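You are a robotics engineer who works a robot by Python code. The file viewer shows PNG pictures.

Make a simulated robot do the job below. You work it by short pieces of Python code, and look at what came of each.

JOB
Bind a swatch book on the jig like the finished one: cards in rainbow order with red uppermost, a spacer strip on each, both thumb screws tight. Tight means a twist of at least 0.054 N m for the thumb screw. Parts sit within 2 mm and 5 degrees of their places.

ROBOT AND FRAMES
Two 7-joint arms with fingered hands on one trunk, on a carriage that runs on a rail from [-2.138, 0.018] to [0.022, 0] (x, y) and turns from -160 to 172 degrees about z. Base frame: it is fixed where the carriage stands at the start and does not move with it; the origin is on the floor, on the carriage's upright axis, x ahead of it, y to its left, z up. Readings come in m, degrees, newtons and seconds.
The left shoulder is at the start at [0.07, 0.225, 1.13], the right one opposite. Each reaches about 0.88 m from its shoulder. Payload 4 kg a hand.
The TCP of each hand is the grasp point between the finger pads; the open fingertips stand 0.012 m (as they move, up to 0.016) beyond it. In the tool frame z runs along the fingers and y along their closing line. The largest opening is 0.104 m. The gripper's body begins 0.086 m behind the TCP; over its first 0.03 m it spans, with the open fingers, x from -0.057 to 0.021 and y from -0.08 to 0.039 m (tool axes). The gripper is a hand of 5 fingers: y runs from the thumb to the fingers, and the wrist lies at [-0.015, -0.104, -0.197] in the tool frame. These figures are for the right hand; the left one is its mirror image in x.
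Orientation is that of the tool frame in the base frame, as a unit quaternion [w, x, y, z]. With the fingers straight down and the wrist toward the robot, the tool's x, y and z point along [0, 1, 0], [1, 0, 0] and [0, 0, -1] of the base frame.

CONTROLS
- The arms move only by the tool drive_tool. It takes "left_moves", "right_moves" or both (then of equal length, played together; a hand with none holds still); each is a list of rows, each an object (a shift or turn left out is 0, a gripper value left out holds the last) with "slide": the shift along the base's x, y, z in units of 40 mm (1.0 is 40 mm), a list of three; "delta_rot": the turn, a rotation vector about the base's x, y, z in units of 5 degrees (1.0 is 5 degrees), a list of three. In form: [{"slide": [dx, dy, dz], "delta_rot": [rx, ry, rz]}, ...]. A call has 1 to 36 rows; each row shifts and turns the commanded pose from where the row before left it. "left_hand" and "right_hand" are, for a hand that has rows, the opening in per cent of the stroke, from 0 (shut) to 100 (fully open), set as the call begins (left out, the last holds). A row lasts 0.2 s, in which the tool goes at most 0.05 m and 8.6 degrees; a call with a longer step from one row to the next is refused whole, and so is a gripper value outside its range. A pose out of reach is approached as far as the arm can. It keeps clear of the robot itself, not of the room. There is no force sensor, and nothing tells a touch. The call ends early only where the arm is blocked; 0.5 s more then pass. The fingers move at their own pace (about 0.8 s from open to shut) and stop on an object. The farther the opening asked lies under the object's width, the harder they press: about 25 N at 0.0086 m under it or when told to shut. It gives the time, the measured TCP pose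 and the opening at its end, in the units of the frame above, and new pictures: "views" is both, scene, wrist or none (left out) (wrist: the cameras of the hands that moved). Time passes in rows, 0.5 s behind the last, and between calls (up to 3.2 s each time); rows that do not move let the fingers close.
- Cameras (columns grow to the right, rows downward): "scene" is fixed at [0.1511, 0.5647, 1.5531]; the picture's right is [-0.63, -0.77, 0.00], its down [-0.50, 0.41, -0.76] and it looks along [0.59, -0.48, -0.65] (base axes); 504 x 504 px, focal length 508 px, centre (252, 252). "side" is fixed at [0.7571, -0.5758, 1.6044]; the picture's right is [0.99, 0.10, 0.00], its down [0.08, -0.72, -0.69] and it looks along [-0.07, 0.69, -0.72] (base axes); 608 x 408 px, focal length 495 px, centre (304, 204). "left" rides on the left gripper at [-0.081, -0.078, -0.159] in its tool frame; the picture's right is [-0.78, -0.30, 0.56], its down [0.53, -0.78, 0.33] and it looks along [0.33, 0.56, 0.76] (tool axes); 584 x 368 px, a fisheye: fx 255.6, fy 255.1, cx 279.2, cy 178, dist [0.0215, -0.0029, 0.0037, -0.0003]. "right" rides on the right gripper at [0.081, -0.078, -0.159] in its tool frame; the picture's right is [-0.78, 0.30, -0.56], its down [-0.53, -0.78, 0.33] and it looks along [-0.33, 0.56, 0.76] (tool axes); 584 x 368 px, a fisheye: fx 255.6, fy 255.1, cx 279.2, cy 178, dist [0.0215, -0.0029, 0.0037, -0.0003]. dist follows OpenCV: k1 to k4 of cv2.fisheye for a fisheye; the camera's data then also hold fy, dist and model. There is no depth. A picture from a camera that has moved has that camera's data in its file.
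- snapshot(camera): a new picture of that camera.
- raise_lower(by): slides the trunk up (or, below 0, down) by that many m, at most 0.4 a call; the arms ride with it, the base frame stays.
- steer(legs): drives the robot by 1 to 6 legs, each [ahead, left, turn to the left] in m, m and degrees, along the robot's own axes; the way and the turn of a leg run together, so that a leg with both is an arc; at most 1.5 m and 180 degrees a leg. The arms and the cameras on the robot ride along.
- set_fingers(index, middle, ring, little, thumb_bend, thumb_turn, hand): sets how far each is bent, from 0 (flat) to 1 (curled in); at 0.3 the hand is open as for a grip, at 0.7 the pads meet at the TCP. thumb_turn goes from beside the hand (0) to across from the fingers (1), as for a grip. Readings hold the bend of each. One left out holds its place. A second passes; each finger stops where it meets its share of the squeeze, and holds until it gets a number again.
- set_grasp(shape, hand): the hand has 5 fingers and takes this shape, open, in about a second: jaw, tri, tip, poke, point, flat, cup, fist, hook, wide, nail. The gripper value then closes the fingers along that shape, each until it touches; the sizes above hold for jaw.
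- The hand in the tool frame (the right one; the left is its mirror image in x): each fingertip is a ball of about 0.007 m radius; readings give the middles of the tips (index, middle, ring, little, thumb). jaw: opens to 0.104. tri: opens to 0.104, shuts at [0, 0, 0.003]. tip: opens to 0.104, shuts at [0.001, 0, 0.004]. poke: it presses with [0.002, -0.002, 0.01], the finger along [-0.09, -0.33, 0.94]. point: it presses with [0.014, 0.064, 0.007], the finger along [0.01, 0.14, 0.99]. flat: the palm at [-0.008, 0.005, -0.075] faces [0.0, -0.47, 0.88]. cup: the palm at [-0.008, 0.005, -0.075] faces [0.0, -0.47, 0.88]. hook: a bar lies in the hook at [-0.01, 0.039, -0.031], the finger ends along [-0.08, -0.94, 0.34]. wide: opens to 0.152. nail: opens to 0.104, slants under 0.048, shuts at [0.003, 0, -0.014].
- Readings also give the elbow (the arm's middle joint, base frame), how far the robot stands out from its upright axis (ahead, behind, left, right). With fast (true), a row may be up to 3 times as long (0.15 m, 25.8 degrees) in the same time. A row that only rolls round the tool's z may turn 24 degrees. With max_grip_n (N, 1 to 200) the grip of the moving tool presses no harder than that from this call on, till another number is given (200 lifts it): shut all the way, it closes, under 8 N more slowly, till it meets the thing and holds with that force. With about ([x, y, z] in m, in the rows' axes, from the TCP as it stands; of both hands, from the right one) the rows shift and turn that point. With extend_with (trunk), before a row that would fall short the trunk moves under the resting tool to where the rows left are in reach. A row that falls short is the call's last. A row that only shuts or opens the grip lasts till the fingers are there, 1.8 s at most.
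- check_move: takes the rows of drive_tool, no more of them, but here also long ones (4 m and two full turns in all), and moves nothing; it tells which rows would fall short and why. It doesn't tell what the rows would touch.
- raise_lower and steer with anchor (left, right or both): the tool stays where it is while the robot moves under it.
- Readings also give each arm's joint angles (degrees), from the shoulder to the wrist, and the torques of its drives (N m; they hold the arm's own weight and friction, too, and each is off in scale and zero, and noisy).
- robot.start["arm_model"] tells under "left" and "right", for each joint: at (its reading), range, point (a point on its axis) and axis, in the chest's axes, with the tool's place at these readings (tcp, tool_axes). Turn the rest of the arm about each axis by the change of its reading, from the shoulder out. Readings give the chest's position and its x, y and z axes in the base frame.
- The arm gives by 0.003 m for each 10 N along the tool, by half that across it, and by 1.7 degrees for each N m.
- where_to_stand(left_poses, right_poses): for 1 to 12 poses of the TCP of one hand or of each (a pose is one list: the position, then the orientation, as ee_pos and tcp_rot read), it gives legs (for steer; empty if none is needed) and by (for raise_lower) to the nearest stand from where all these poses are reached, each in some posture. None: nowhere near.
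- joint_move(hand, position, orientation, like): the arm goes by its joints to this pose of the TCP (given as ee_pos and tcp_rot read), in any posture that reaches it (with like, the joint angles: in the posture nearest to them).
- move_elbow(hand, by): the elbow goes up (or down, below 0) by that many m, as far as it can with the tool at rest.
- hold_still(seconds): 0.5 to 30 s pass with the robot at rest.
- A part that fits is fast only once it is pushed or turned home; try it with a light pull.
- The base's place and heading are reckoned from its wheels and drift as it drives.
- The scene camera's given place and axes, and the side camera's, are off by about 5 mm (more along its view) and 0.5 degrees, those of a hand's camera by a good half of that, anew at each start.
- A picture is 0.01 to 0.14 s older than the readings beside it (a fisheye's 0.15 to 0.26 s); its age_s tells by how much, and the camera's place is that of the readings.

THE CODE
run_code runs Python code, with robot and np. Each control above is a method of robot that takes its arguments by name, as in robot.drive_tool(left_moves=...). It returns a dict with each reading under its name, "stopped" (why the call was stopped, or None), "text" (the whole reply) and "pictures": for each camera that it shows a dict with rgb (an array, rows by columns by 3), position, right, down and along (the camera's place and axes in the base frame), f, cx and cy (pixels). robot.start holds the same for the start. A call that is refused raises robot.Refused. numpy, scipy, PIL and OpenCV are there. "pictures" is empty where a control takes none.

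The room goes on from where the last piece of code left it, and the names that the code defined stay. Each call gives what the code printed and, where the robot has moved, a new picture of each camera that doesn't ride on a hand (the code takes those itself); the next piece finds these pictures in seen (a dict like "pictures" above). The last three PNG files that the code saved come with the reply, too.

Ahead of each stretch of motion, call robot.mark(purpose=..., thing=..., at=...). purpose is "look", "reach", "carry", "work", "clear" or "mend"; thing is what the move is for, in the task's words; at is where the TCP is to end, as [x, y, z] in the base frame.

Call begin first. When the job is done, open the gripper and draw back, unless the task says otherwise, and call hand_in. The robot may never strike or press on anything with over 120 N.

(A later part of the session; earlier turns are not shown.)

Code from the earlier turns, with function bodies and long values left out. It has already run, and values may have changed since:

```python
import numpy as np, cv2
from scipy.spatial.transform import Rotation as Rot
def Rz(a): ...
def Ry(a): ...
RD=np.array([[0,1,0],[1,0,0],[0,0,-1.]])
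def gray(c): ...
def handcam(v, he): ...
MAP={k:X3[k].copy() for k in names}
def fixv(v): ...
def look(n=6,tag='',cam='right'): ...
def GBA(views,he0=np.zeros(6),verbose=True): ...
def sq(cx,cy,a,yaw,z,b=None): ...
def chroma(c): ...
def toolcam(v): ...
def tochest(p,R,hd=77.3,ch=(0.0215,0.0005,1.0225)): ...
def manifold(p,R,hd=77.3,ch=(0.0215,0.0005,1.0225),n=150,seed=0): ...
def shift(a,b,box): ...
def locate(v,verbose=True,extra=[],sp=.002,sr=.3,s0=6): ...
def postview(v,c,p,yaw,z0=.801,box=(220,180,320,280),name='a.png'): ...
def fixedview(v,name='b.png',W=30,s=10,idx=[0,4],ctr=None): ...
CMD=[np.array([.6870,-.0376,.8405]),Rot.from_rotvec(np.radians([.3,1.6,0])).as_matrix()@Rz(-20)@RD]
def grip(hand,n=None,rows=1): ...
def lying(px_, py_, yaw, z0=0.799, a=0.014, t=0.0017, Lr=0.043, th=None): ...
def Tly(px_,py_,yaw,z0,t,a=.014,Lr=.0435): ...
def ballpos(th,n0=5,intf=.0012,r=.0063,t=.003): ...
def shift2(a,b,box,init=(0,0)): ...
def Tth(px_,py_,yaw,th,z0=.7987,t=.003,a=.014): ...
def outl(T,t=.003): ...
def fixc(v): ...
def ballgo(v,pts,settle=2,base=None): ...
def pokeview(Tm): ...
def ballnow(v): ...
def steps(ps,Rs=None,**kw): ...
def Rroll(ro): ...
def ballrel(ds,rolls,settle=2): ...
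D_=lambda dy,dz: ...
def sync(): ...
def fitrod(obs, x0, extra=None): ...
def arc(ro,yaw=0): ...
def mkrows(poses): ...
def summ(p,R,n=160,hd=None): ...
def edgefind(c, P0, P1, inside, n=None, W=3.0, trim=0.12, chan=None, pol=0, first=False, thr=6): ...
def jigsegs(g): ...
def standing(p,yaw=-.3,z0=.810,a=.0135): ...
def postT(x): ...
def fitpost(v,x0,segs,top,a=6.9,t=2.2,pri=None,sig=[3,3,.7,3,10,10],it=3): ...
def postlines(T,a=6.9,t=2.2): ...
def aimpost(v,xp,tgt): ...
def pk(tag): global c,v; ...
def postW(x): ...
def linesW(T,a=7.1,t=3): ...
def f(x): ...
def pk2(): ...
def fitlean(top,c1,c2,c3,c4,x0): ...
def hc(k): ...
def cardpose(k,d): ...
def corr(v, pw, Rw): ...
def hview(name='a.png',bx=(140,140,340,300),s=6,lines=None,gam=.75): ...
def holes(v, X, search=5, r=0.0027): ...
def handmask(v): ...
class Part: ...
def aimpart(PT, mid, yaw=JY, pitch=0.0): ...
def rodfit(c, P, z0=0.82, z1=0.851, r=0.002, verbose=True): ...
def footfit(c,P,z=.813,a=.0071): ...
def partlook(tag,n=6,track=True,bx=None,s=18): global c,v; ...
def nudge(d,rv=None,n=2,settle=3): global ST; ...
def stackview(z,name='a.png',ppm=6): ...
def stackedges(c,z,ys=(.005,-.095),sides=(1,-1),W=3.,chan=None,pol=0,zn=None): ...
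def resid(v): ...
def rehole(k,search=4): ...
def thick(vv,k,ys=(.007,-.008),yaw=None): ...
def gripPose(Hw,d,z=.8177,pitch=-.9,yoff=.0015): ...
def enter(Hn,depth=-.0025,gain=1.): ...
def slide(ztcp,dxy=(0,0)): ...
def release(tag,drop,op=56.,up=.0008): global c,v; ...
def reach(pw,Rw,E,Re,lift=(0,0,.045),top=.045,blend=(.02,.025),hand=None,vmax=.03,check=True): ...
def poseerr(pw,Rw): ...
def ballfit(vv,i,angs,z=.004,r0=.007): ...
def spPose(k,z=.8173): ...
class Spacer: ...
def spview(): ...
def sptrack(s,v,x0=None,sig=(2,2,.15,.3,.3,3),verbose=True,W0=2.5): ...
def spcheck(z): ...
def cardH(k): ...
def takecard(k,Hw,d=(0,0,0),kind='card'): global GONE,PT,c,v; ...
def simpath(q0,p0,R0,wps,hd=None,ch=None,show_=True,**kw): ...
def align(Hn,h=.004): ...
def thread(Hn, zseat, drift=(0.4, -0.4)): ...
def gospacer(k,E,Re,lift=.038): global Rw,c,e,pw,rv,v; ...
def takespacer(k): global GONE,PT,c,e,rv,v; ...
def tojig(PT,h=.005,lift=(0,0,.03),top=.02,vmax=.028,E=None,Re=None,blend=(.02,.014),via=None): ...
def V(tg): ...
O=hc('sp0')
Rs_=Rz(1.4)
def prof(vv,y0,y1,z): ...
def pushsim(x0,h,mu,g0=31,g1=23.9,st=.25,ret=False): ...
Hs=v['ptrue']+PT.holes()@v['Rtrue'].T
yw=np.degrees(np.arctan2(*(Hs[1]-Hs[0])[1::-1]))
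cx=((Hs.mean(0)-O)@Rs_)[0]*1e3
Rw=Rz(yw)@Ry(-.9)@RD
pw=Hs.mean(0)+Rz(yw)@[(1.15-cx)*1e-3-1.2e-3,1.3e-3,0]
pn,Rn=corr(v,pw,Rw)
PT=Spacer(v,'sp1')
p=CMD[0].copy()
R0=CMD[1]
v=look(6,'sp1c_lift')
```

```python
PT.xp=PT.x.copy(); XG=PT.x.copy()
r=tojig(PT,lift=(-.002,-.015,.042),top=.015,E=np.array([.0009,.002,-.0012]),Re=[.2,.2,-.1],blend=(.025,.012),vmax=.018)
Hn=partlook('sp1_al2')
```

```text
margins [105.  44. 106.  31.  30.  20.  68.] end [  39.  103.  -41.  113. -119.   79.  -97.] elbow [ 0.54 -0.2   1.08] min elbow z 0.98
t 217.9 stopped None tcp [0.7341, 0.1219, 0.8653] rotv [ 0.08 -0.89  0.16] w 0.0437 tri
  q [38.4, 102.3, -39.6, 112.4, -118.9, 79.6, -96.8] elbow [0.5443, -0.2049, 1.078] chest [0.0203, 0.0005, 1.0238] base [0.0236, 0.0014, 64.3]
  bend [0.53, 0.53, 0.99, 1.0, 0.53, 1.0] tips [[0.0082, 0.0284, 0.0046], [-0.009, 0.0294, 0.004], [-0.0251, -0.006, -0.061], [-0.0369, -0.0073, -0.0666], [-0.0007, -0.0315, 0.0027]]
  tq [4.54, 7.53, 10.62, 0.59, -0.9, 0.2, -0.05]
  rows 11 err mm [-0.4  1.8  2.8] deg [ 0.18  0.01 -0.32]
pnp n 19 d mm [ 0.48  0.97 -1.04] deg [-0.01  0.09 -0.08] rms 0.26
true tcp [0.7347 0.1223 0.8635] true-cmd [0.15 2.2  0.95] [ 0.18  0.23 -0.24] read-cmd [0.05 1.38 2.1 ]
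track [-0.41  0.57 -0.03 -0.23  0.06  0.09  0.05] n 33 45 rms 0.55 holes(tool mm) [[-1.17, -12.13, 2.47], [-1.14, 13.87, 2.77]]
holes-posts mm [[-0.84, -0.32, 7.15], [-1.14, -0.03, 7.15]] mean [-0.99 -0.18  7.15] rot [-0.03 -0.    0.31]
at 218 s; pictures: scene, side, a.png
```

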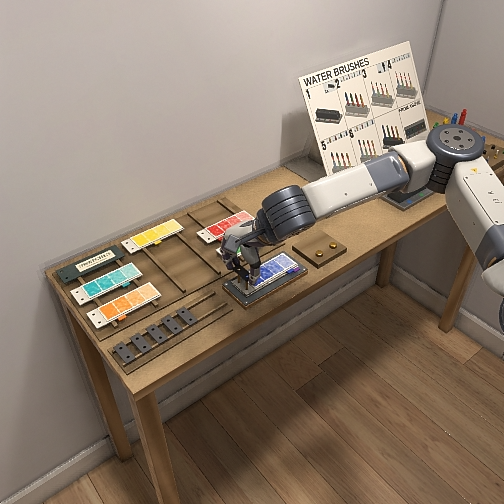

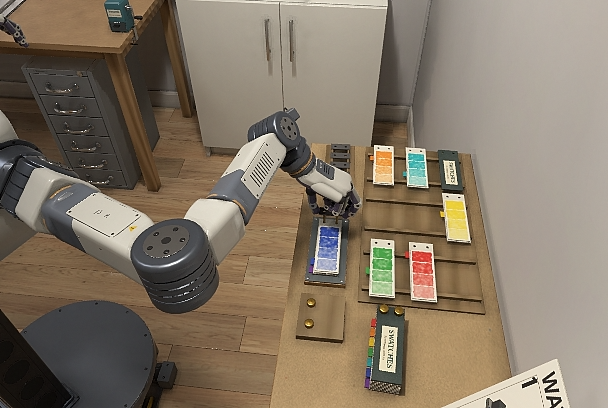

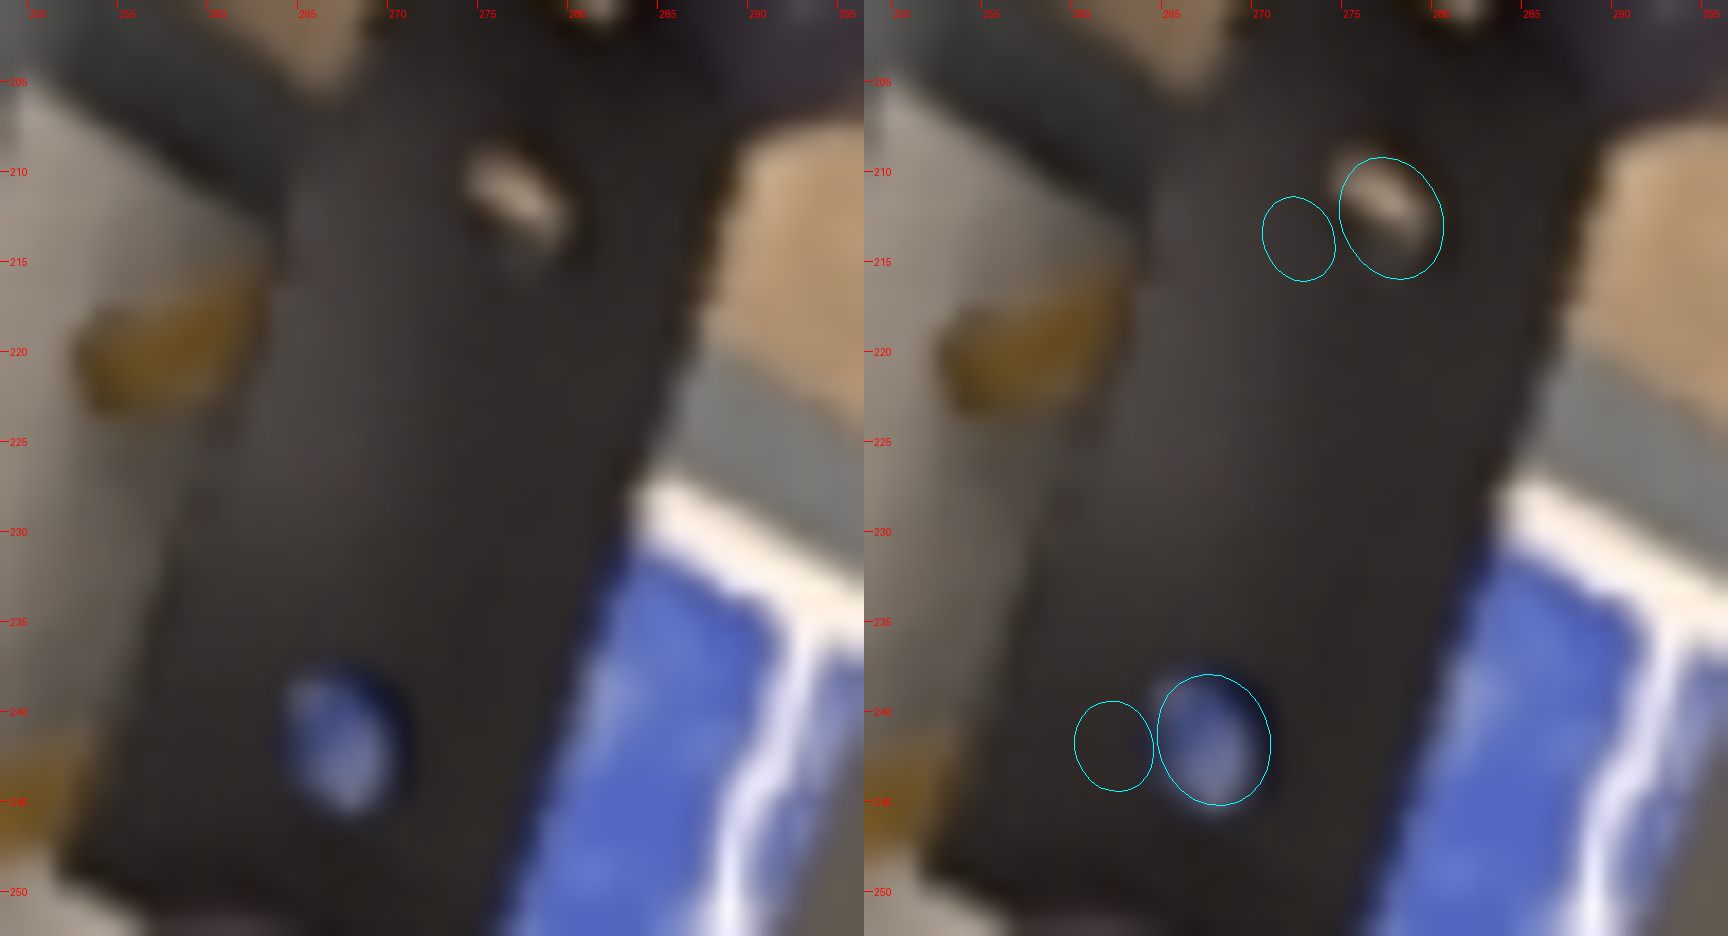

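```python
XG=PT.x.copy()
r=align(Hn,.0045)
Hn=partlook('sp1_al3',track=False)
```

```text
t 218.6 stopped None tcp [0.7362, 0.1224, 0.8593] rotv [ 0.   -0.81 -0.24] w 0.0437 tri
  q [38.1, 101.8, -39.6, 112.2, -119.4, 79.8, -96.2] elbow [0.5465, -0.2021, 1.0784] chest [0.0204, 0.0005, 1.0238] base [0.0236, 0.0014, 64.3]
  bend [0.53, 0.53, 0.99, 1.0, 0.53, 1.0] tips [[0.0082, 0.0284, 0.0046], [-0.009, 0.0294, 0.004], [-0.0251, -0.006, -0.061], [-0.0369, -0.0073, -0.0666], [-0.0007, -0.0315, 0.0027]]
  tq [4.28, 8.81, 9.82, 0.79, -1.01, 0.07, -0.06]
err [ 0.7  2.1 -0.6]
pnp n 18 d mm [-0.06  1.23 -0.01] deg [0.03 0.08 0.09] rms 0.24
true tcp [0.7351 0.1234 0.8597] true-cmd [-0.39  3.1  -0.19] [ 0.2   0.26 -0.09] read-cmd [-0.25  1.65 -0.03]
holes-posts mm [[-0.38, 0.85, 3.37], [-0.68, 0.94, 3.36]] mean [-0.53  0.9   3.37] rot [ 0.02  0.03 -0.13]
at 219 s; pictures: scene, side, a.png
```

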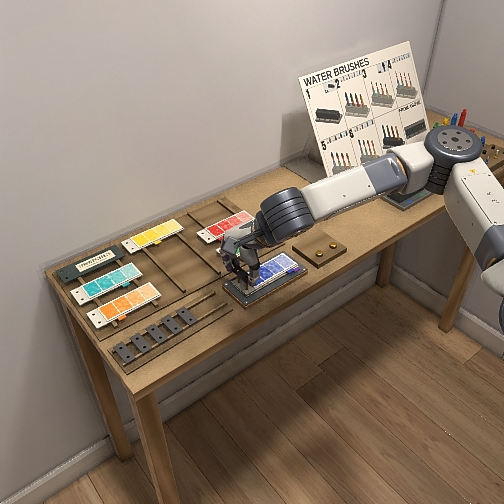

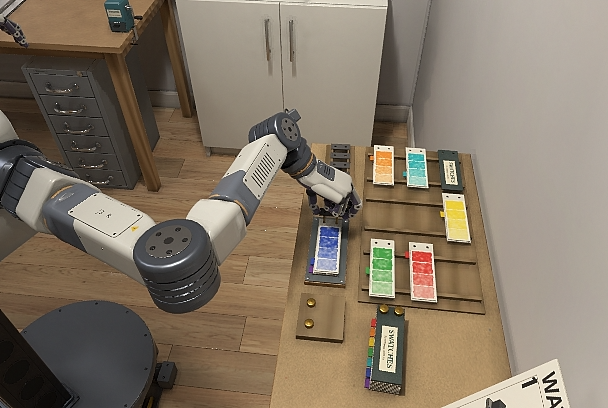

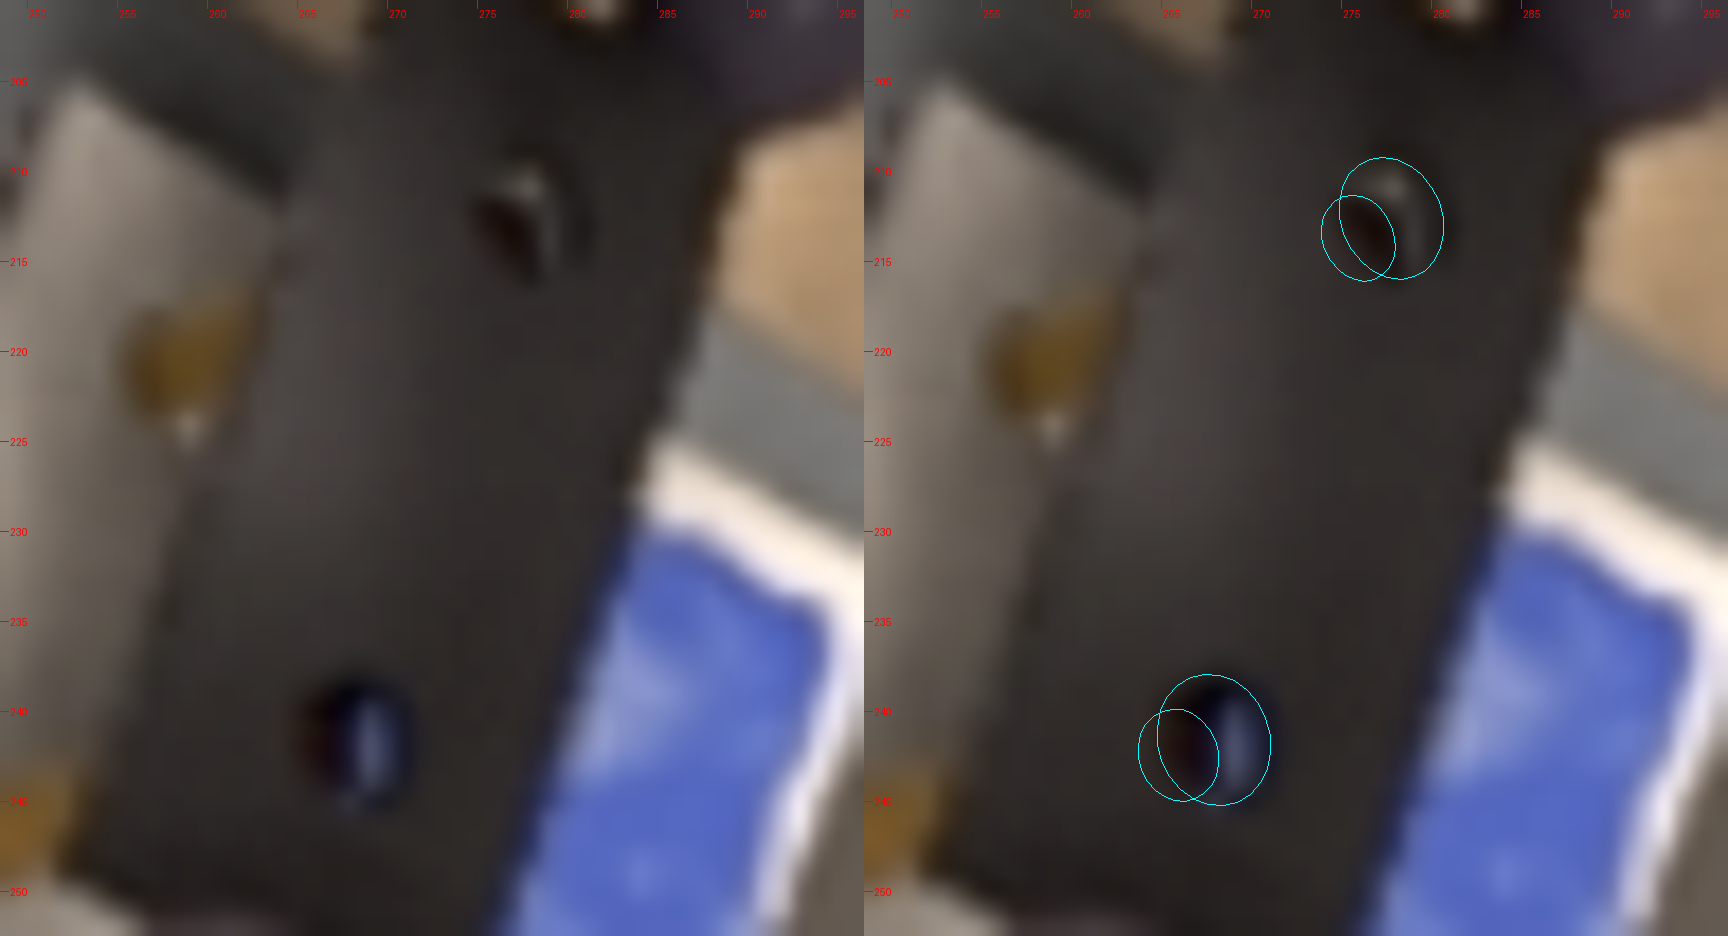

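```python
r=nudge([.45,-.75,0],n=1,settle=2)
Hn=partlook('sp1_al4',track=False)
```

```text
t 219.3 None q [38.1, 102.2, -39.9, 112.3, -119.3, 79.5, -96.1] tq [5.36, 9.0, 10.32, 1.31, -0.97, 0.26, 0.02] w 0.0437 err [-0.2  1.2  1.2]
pnp n 19 d mm [-0.19  0.3  -1.94] deg [-0.02  0.09  0.  ] rms 0.27
true tcp [0.7358 0.1218 0.8596] true-cmd [-0.19  2.23 -0.22] [ 0.16  0.24 -0.14] read-cmd [0.26 1.97 1.82]
holes-posts mm [[0.26, -0.76, 3.34], [-0.04, -0.69, 3.33]] mean [ 0.11 -0.73  3.33] rot [-0.03  0.01 -0.18]
at 219 s; pictures: scene, side, a.png
```

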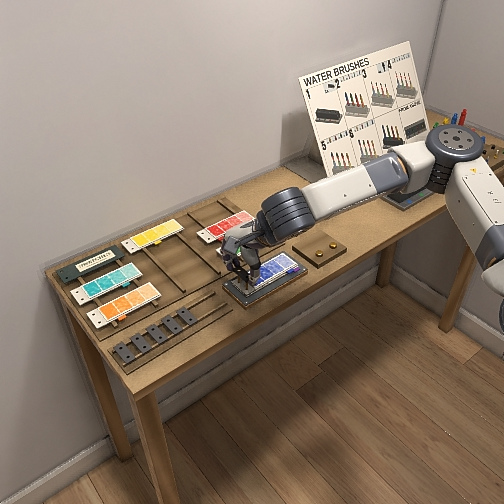

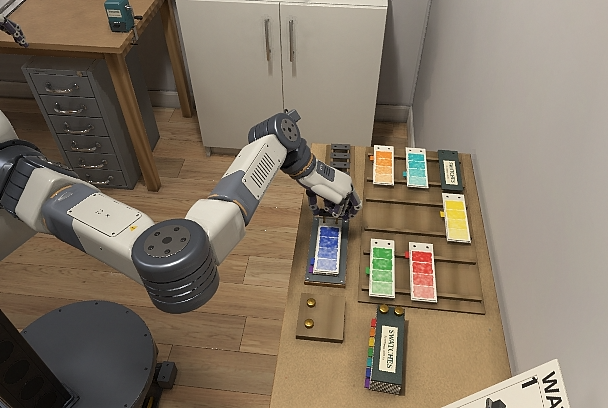

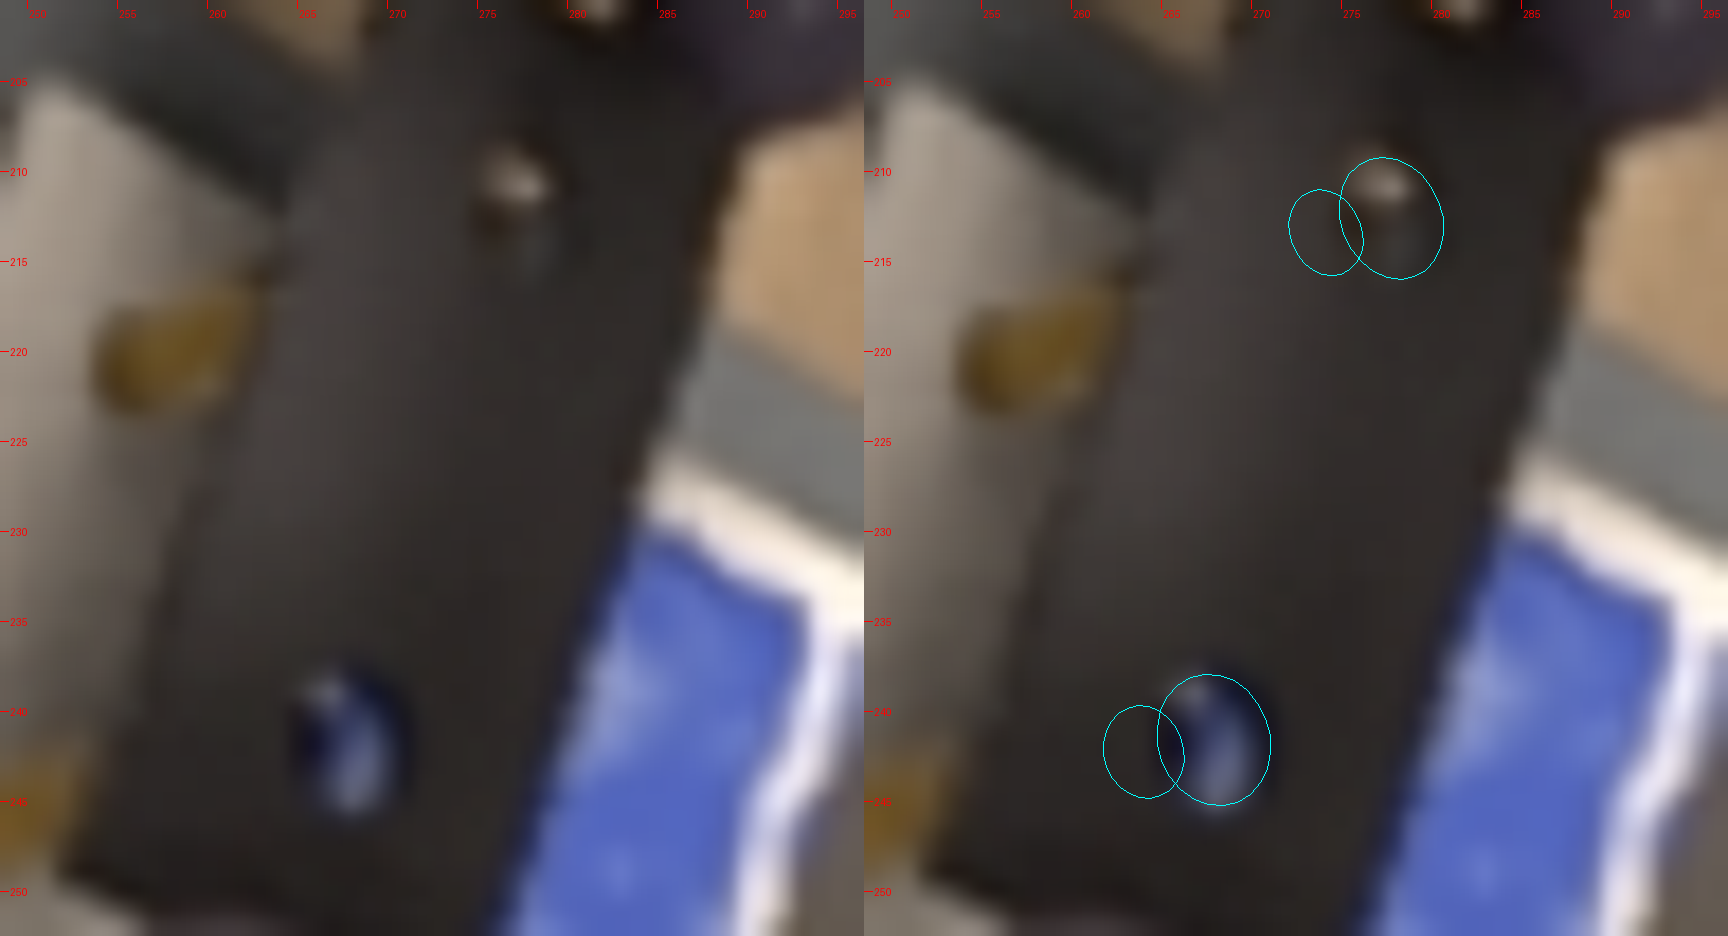

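```python
import inspect
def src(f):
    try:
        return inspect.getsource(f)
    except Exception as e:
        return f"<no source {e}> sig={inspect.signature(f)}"
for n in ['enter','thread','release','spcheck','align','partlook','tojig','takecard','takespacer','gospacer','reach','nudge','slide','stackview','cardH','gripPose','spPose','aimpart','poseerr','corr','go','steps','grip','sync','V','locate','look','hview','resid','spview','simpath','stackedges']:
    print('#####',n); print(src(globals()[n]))
```

```text
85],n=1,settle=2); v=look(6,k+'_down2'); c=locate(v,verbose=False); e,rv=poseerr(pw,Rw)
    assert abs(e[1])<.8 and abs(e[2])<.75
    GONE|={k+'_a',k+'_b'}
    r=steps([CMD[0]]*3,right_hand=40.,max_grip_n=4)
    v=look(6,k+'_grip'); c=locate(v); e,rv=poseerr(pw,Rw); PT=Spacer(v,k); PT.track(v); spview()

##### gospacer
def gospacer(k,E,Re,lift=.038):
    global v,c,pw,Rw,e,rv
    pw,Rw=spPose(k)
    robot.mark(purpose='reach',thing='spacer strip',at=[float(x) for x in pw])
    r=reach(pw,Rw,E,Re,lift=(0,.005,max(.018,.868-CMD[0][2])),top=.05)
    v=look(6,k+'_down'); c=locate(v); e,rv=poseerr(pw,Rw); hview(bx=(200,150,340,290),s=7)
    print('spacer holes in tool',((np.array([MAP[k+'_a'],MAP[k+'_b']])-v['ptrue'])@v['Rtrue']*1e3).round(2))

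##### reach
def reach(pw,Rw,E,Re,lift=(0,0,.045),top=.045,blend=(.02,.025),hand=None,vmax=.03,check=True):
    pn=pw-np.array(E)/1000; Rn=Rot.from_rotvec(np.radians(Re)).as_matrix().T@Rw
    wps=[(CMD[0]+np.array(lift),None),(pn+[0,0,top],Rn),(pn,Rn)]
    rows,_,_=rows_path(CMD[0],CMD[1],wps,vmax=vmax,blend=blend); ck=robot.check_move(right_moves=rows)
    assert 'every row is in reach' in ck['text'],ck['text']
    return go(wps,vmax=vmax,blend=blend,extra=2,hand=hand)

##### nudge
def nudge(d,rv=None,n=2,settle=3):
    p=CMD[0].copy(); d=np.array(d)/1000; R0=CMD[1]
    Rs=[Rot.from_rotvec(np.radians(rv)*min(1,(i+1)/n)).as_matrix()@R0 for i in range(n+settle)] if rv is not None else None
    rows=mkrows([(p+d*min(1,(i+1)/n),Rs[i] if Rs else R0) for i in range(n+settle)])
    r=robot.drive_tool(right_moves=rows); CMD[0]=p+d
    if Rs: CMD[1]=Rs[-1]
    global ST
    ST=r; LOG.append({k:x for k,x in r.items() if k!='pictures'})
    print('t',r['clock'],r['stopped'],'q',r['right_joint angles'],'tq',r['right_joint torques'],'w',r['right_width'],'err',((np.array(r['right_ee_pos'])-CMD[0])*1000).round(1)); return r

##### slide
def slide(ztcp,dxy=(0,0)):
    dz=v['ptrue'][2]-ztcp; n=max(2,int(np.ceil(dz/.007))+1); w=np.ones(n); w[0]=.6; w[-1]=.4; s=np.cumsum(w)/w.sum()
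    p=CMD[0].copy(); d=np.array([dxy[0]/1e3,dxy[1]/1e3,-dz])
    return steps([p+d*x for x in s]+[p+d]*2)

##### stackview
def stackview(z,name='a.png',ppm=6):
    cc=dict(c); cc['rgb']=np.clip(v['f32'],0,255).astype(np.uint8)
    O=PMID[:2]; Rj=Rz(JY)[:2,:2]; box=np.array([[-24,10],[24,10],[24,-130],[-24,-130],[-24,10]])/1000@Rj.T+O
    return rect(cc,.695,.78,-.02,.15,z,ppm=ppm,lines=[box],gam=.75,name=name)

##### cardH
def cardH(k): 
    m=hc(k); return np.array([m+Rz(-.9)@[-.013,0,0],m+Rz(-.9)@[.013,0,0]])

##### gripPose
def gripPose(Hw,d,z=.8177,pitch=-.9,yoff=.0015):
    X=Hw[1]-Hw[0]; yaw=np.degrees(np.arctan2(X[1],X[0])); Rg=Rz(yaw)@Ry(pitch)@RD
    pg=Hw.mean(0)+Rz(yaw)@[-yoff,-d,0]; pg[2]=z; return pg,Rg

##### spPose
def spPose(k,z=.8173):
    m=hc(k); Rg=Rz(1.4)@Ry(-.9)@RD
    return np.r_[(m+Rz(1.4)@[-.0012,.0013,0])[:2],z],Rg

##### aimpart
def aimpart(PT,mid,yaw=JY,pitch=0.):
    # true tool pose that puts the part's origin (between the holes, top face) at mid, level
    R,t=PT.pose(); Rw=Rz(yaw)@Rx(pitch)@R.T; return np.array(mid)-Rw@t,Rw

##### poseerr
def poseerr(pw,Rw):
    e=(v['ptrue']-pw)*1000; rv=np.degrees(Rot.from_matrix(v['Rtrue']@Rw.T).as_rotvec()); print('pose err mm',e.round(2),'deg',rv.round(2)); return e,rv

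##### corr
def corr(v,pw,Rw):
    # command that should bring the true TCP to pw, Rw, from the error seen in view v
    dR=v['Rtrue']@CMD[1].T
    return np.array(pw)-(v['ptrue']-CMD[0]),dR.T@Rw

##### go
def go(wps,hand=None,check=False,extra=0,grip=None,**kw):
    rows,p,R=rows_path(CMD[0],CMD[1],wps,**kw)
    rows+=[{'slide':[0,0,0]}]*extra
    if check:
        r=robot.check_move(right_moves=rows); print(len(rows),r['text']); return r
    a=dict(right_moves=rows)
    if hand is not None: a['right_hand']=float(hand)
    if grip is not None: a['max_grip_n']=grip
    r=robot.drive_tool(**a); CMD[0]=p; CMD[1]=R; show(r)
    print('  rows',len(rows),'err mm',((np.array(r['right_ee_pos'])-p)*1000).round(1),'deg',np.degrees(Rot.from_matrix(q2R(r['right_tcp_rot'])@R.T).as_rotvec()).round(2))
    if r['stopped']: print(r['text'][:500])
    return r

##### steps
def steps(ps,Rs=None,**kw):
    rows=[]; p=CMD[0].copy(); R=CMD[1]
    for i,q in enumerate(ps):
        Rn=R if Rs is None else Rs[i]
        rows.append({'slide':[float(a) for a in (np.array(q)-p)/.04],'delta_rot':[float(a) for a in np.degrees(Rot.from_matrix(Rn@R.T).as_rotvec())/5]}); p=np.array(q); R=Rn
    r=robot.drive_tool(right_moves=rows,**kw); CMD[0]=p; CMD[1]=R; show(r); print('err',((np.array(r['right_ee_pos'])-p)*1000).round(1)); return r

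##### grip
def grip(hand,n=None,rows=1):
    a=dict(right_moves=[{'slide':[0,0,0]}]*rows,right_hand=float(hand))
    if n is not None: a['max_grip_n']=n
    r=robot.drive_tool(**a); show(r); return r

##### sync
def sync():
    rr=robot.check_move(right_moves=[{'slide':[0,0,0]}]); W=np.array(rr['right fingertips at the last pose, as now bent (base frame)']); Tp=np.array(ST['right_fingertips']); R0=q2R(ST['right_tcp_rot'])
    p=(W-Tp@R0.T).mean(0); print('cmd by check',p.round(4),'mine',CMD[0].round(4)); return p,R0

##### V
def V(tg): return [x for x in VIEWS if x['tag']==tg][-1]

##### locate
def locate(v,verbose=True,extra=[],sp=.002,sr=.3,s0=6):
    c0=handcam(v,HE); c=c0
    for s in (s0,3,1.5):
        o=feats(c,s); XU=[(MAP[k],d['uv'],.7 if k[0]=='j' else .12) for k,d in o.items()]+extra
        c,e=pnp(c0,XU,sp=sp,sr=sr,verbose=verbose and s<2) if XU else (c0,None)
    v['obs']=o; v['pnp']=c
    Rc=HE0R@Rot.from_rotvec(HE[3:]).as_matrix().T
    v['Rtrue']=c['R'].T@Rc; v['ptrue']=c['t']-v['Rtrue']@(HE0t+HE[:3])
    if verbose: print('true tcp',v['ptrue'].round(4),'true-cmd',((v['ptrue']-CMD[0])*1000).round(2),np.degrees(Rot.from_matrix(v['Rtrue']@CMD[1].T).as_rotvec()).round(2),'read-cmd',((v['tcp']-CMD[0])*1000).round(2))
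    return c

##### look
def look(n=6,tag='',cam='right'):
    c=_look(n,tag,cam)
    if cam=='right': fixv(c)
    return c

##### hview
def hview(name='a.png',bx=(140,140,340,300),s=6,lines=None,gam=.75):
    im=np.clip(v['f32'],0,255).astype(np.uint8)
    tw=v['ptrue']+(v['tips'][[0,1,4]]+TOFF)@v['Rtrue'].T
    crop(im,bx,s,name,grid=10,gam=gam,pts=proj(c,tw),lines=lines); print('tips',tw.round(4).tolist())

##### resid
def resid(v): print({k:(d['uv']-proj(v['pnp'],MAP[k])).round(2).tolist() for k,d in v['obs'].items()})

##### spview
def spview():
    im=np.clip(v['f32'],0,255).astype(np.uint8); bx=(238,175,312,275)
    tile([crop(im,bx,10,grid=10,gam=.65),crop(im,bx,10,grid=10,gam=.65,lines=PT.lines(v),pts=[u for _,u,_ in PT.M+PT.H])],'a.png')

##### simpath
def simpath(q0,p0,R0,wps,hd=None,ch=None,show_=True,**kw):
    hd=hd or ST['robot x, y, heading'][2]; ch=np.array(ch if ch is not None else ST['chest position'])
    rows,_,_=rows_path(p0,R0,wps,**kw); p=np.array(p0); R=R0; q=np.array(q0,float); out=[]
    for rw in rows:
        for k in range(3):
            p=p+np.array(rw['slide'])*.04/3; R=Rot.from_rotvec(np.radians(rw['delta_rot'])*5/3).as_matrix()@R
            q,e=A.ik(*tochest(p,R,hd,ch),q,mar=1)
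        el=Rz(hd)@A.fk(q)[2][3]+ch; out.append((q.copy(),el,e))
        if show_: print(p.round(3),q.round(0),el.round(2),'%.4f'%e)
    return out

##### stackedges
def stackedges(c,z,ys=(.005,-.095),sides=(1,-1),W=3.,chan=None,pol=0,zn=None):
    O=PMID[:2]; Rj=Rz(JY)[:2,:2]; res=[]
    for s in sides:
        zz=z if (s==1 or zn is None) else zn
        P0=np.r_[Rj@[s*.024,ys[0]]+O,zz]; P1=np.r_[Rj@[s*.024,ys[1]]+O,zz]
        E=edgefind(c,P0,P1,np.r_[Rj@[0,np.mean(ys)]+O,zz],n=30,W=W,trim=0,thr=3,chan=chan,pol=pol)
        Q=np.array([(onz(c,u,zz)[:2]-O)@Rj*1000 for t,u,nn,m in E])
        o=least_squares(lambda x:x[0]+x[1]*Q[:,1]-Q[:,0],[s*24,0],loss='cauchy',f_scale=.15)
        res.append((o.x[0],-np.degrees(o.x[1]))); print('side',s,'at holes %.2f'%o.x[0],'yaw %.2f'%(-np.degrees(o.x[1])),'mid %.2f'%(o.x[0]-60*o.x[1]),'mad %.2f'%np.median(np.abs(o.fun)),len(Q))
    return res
at 219 s; pictures: none, as the robot has not moved
```

```python
Hn=partlook('sp1_pre',track=False)
```

```text
pnp n 19 d mm [-0.2   0.3  -1.95] deg [-0.02  0.09  0.  ] rms 0.27
true tcp [0.7358 0.1218 0.8596] true-cmd [-0.19  2.23 -0.23] [ 0.16  0.24 -0.14] read-cmd [0.26 1.97 1.82]
holes-posts mm [[0.26, -0.76, 3.33], [-0.04, -0.69, 3.33]] mean [ 0.11 -0.73  3.33] rot [-0.03  0.01 -0.18]
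at 219 s; pictures: a.png
```

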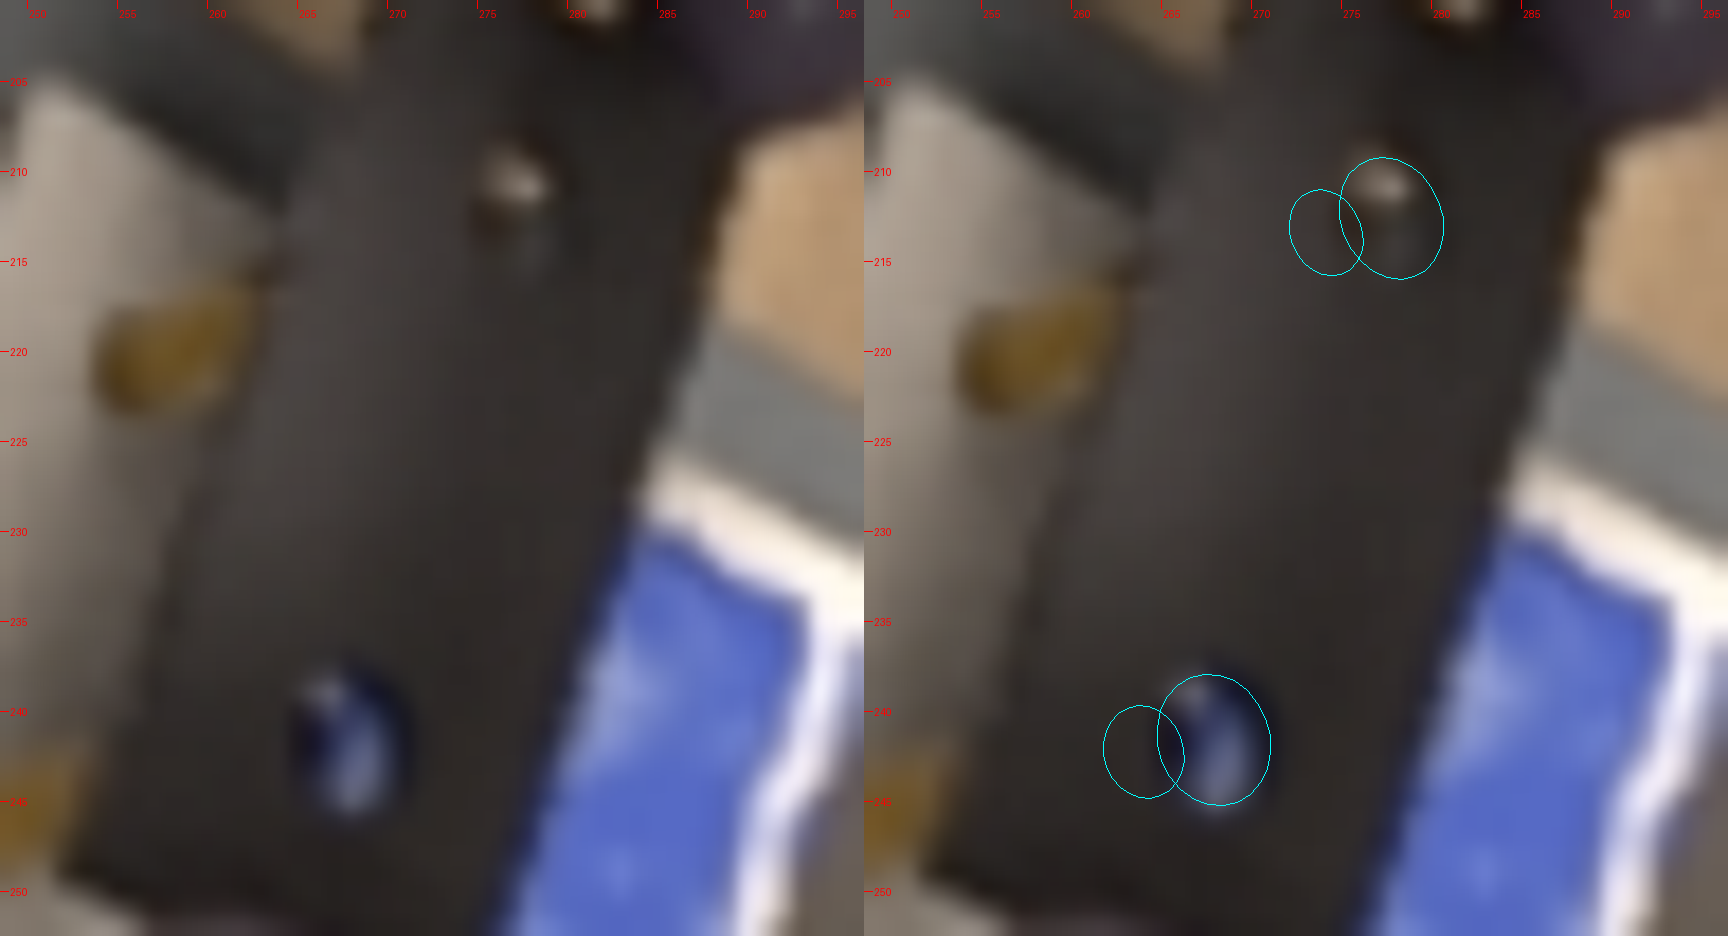

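```python
robot.mark(purpose='carry',thing='spacer strip',at=[0.7358,0.1223,0.8295])
r=enter(Hn,depth=-.002,gain=.5)
Hn=partlook('sp1_in',track=False)
```

```text
t 220.6 stopped None tcp [0.7372, 0.1207, 0.8545] rotv [ 0.   -0.81 -0.24] w 0.0442 tri
  q [37.7, 102.0, -40.5, 112.3, -119.8, 78.8, -95.5] elbow [0.5452, -0.2018, 1.0797] chest [0.0204, 0.0005, 1.0238] base [0.0236, 0.0014, 64.3]
  bend [0.53, 0.54, 0.99, 1.0, 0.52, 1.0] tips [[0.0082, 0.0284, 0.0046], [-0.009, 0.0294, 0.004], [-0.0251, -0.006, -0.061], [-0.0369, -0.0073, -0.0666], [0.0006, -0.0314, 0.0031]]
  tq [4.1, 8.02, 10.77, 0.4, -0.97, 0.16, -0.02]
err [ 1.3  0.8 -0. ]
pnp n 19 d mm [-0.3   1.96 -0.85] deg [ 0.07  0.09 -0.03] rms 0.22
true tcp [0.7359 0.1222 0.8538] true-cmd [-0.02  2.22 -0.74] [ 0.14  0.27 -0.05] read-cmd [0.58 0.09 0.34]
holes-posts mm [[0.38, -0.4, -2.51], [0.08, -0.34, -2.52]] mean [ 0.23 -0.37 -2.52] rot [-0.02  0.03 -0.19]
at 221 s; pictures: scene, side, a.png
```

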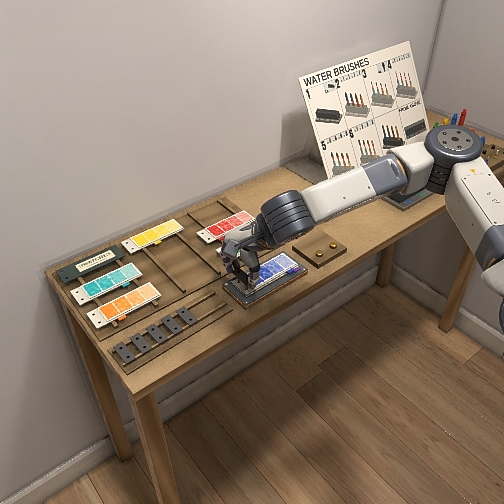

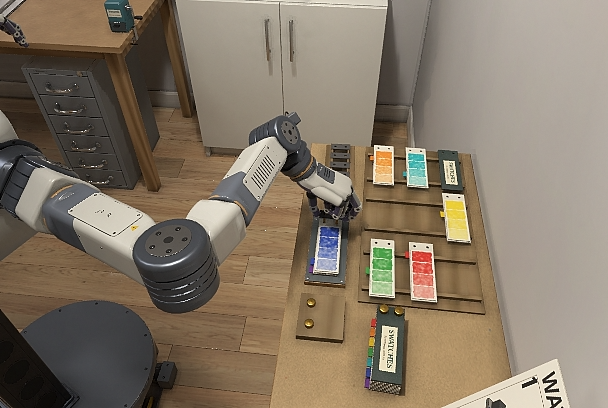

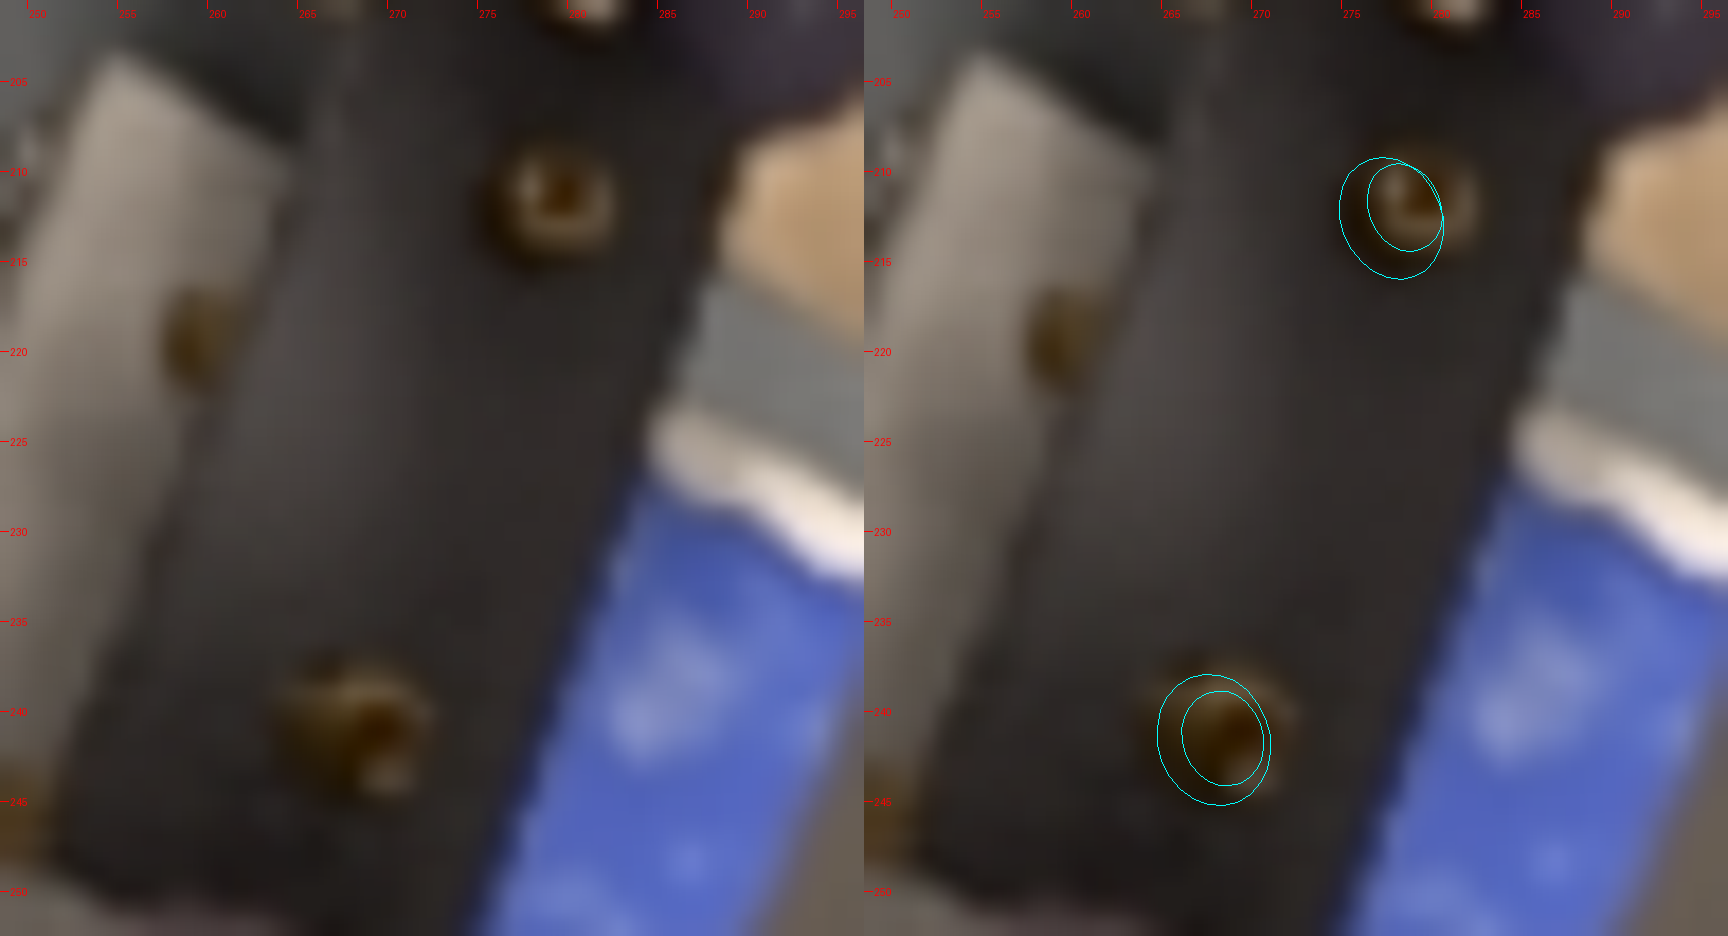

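```python
r=slide(.8302,dxy=(.3,0))
Hn=partlook('sp1_seat',track=False,s=12,bx=(240,185,315,262))
```

```text
t 222.1 stopped None tcp [0.7355, 0.121, 0.8309] rotv [ 0.   -0.81 -0.24] w 0.0442 tri
  q [36.2, 101.7, -43.1, 112.6, -122.0, 75.9, -92.9] elbow [0.5469, -0.2014, 1.0795] chest [0.0203, 0.0005, 1.0238] base [0.0236, 0.0014, 64.3]
  bend [0.53, 0.54, 0.99, 1.0, 0.53, 1.0] tips [[0.0082, 0.0284, 0.0046], [-0.009, 0.0294, 0.004], [-0.0251, -0.006, -0.061], [-0.0369, -0.0073, -0.0666], [0.0006, -0.0314, 0.0031]]
  tq [4.2, 8.73, 9.85, 1.13, -0.92, 0.08, -0.04]
err [-0.7  1.1 -0. ]
pnp n 15 d mm [-0.27  1.4  -0.38] deg [-0.03  0.04 -0.04] rms 0.3
true tcp [0.7359 0.1225 0.831 ] true-cmd [-0.32  2.54  0.01] [ 0.16  0.25 -0.04] read-cmd [0.1  1.28 0.39]
holes-posts mm [[0.38, -0.08, -25.36], [0.08, -0.02, -25.36]] mean [  0.23  -0.05 -25.36] rot [ 0.01  0.01 -0.18]
at 222 s; pictures: scene, side, a.png
```

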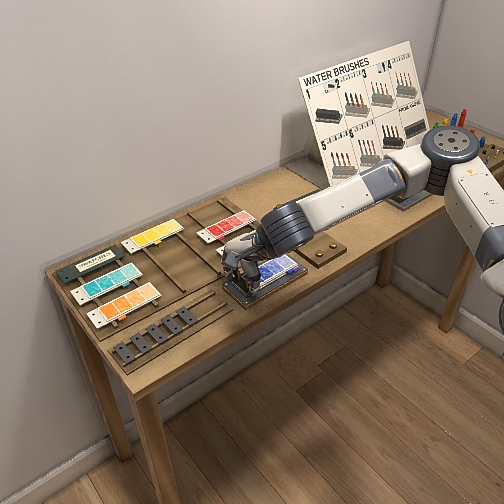

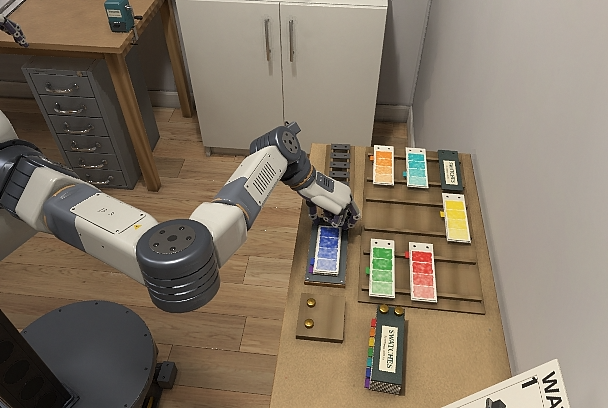

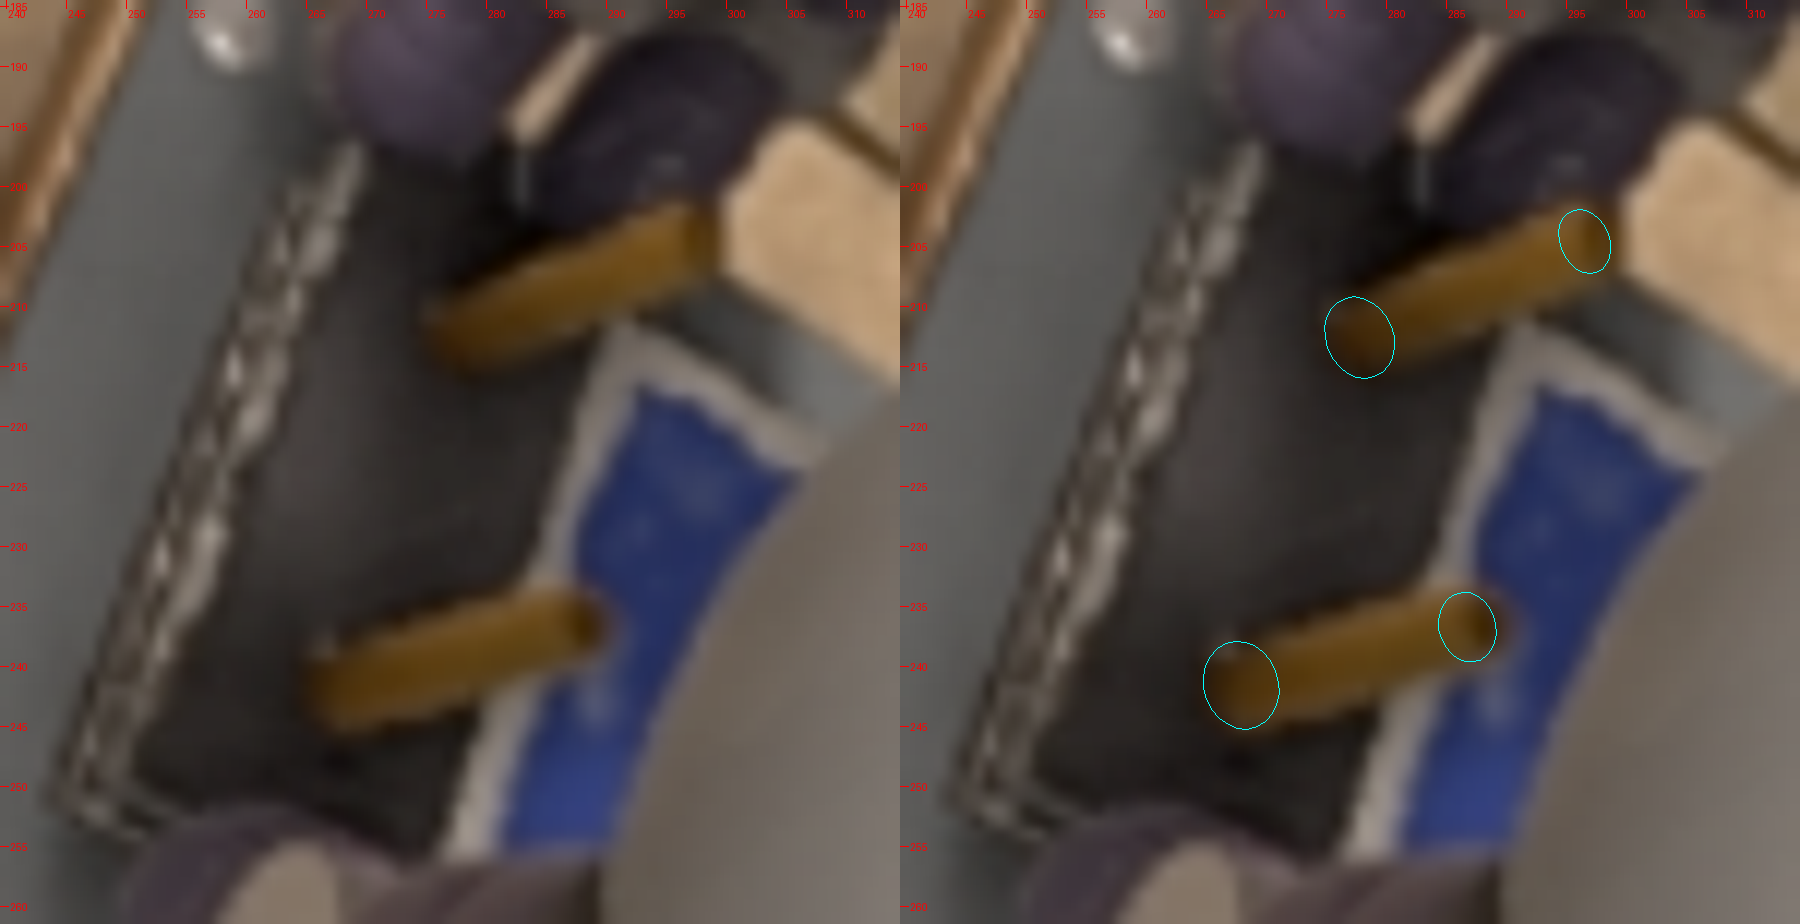

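```python
robot.mark(purpose='clear',thing='spacer strip',at=[0.7359,0.1225,0.8318])
release('sp1_rel',1.); spcheck(.827)
```

```text
t 223.6 stopped None tcp [0.7366, 0.1208, 0.8318] rotv [ 0.   -0.81 -0.24] w 0.0585 tri
  q [36.3, 101.5, -42.8, 112.4, -121.9, 76.2, -93.2] elbow [0.547, -0.2, 1.0779] chest [0.0204, 0.0005, 1.0238] base [0.0236, 0.0014, 64.3]
  bend [0.47, 0.48, 0.95, 0.97, 0.47, 1.0] tips [[0.0081, 0.036, 0.0038], [-0.0083, 0.0357, 0.0042], [-0.0254, -0.0074, -0.0558], [-0.0373, -0.0081, -0.0632], [0.0, -0.0361, 0.003]]
  tq [4.91, 8.38, 10.19, 0.79, -0.93, 0.14, -0.02]
err [0.4 0.9 0.1]
pnp n 15 d mm [-0.12 -0.21 -1.84] deg [-0.02  0.07 -0.05] rms 0.2
true tcp [0.7362 0.1228 0.8314] true-cmd [ 0.02  2.83 -0.35] [ 0.15  0.27 -0.02] read-cmd [0.41 3.16 1.56]
at 224 s; pictures: scene, side, a.png
```

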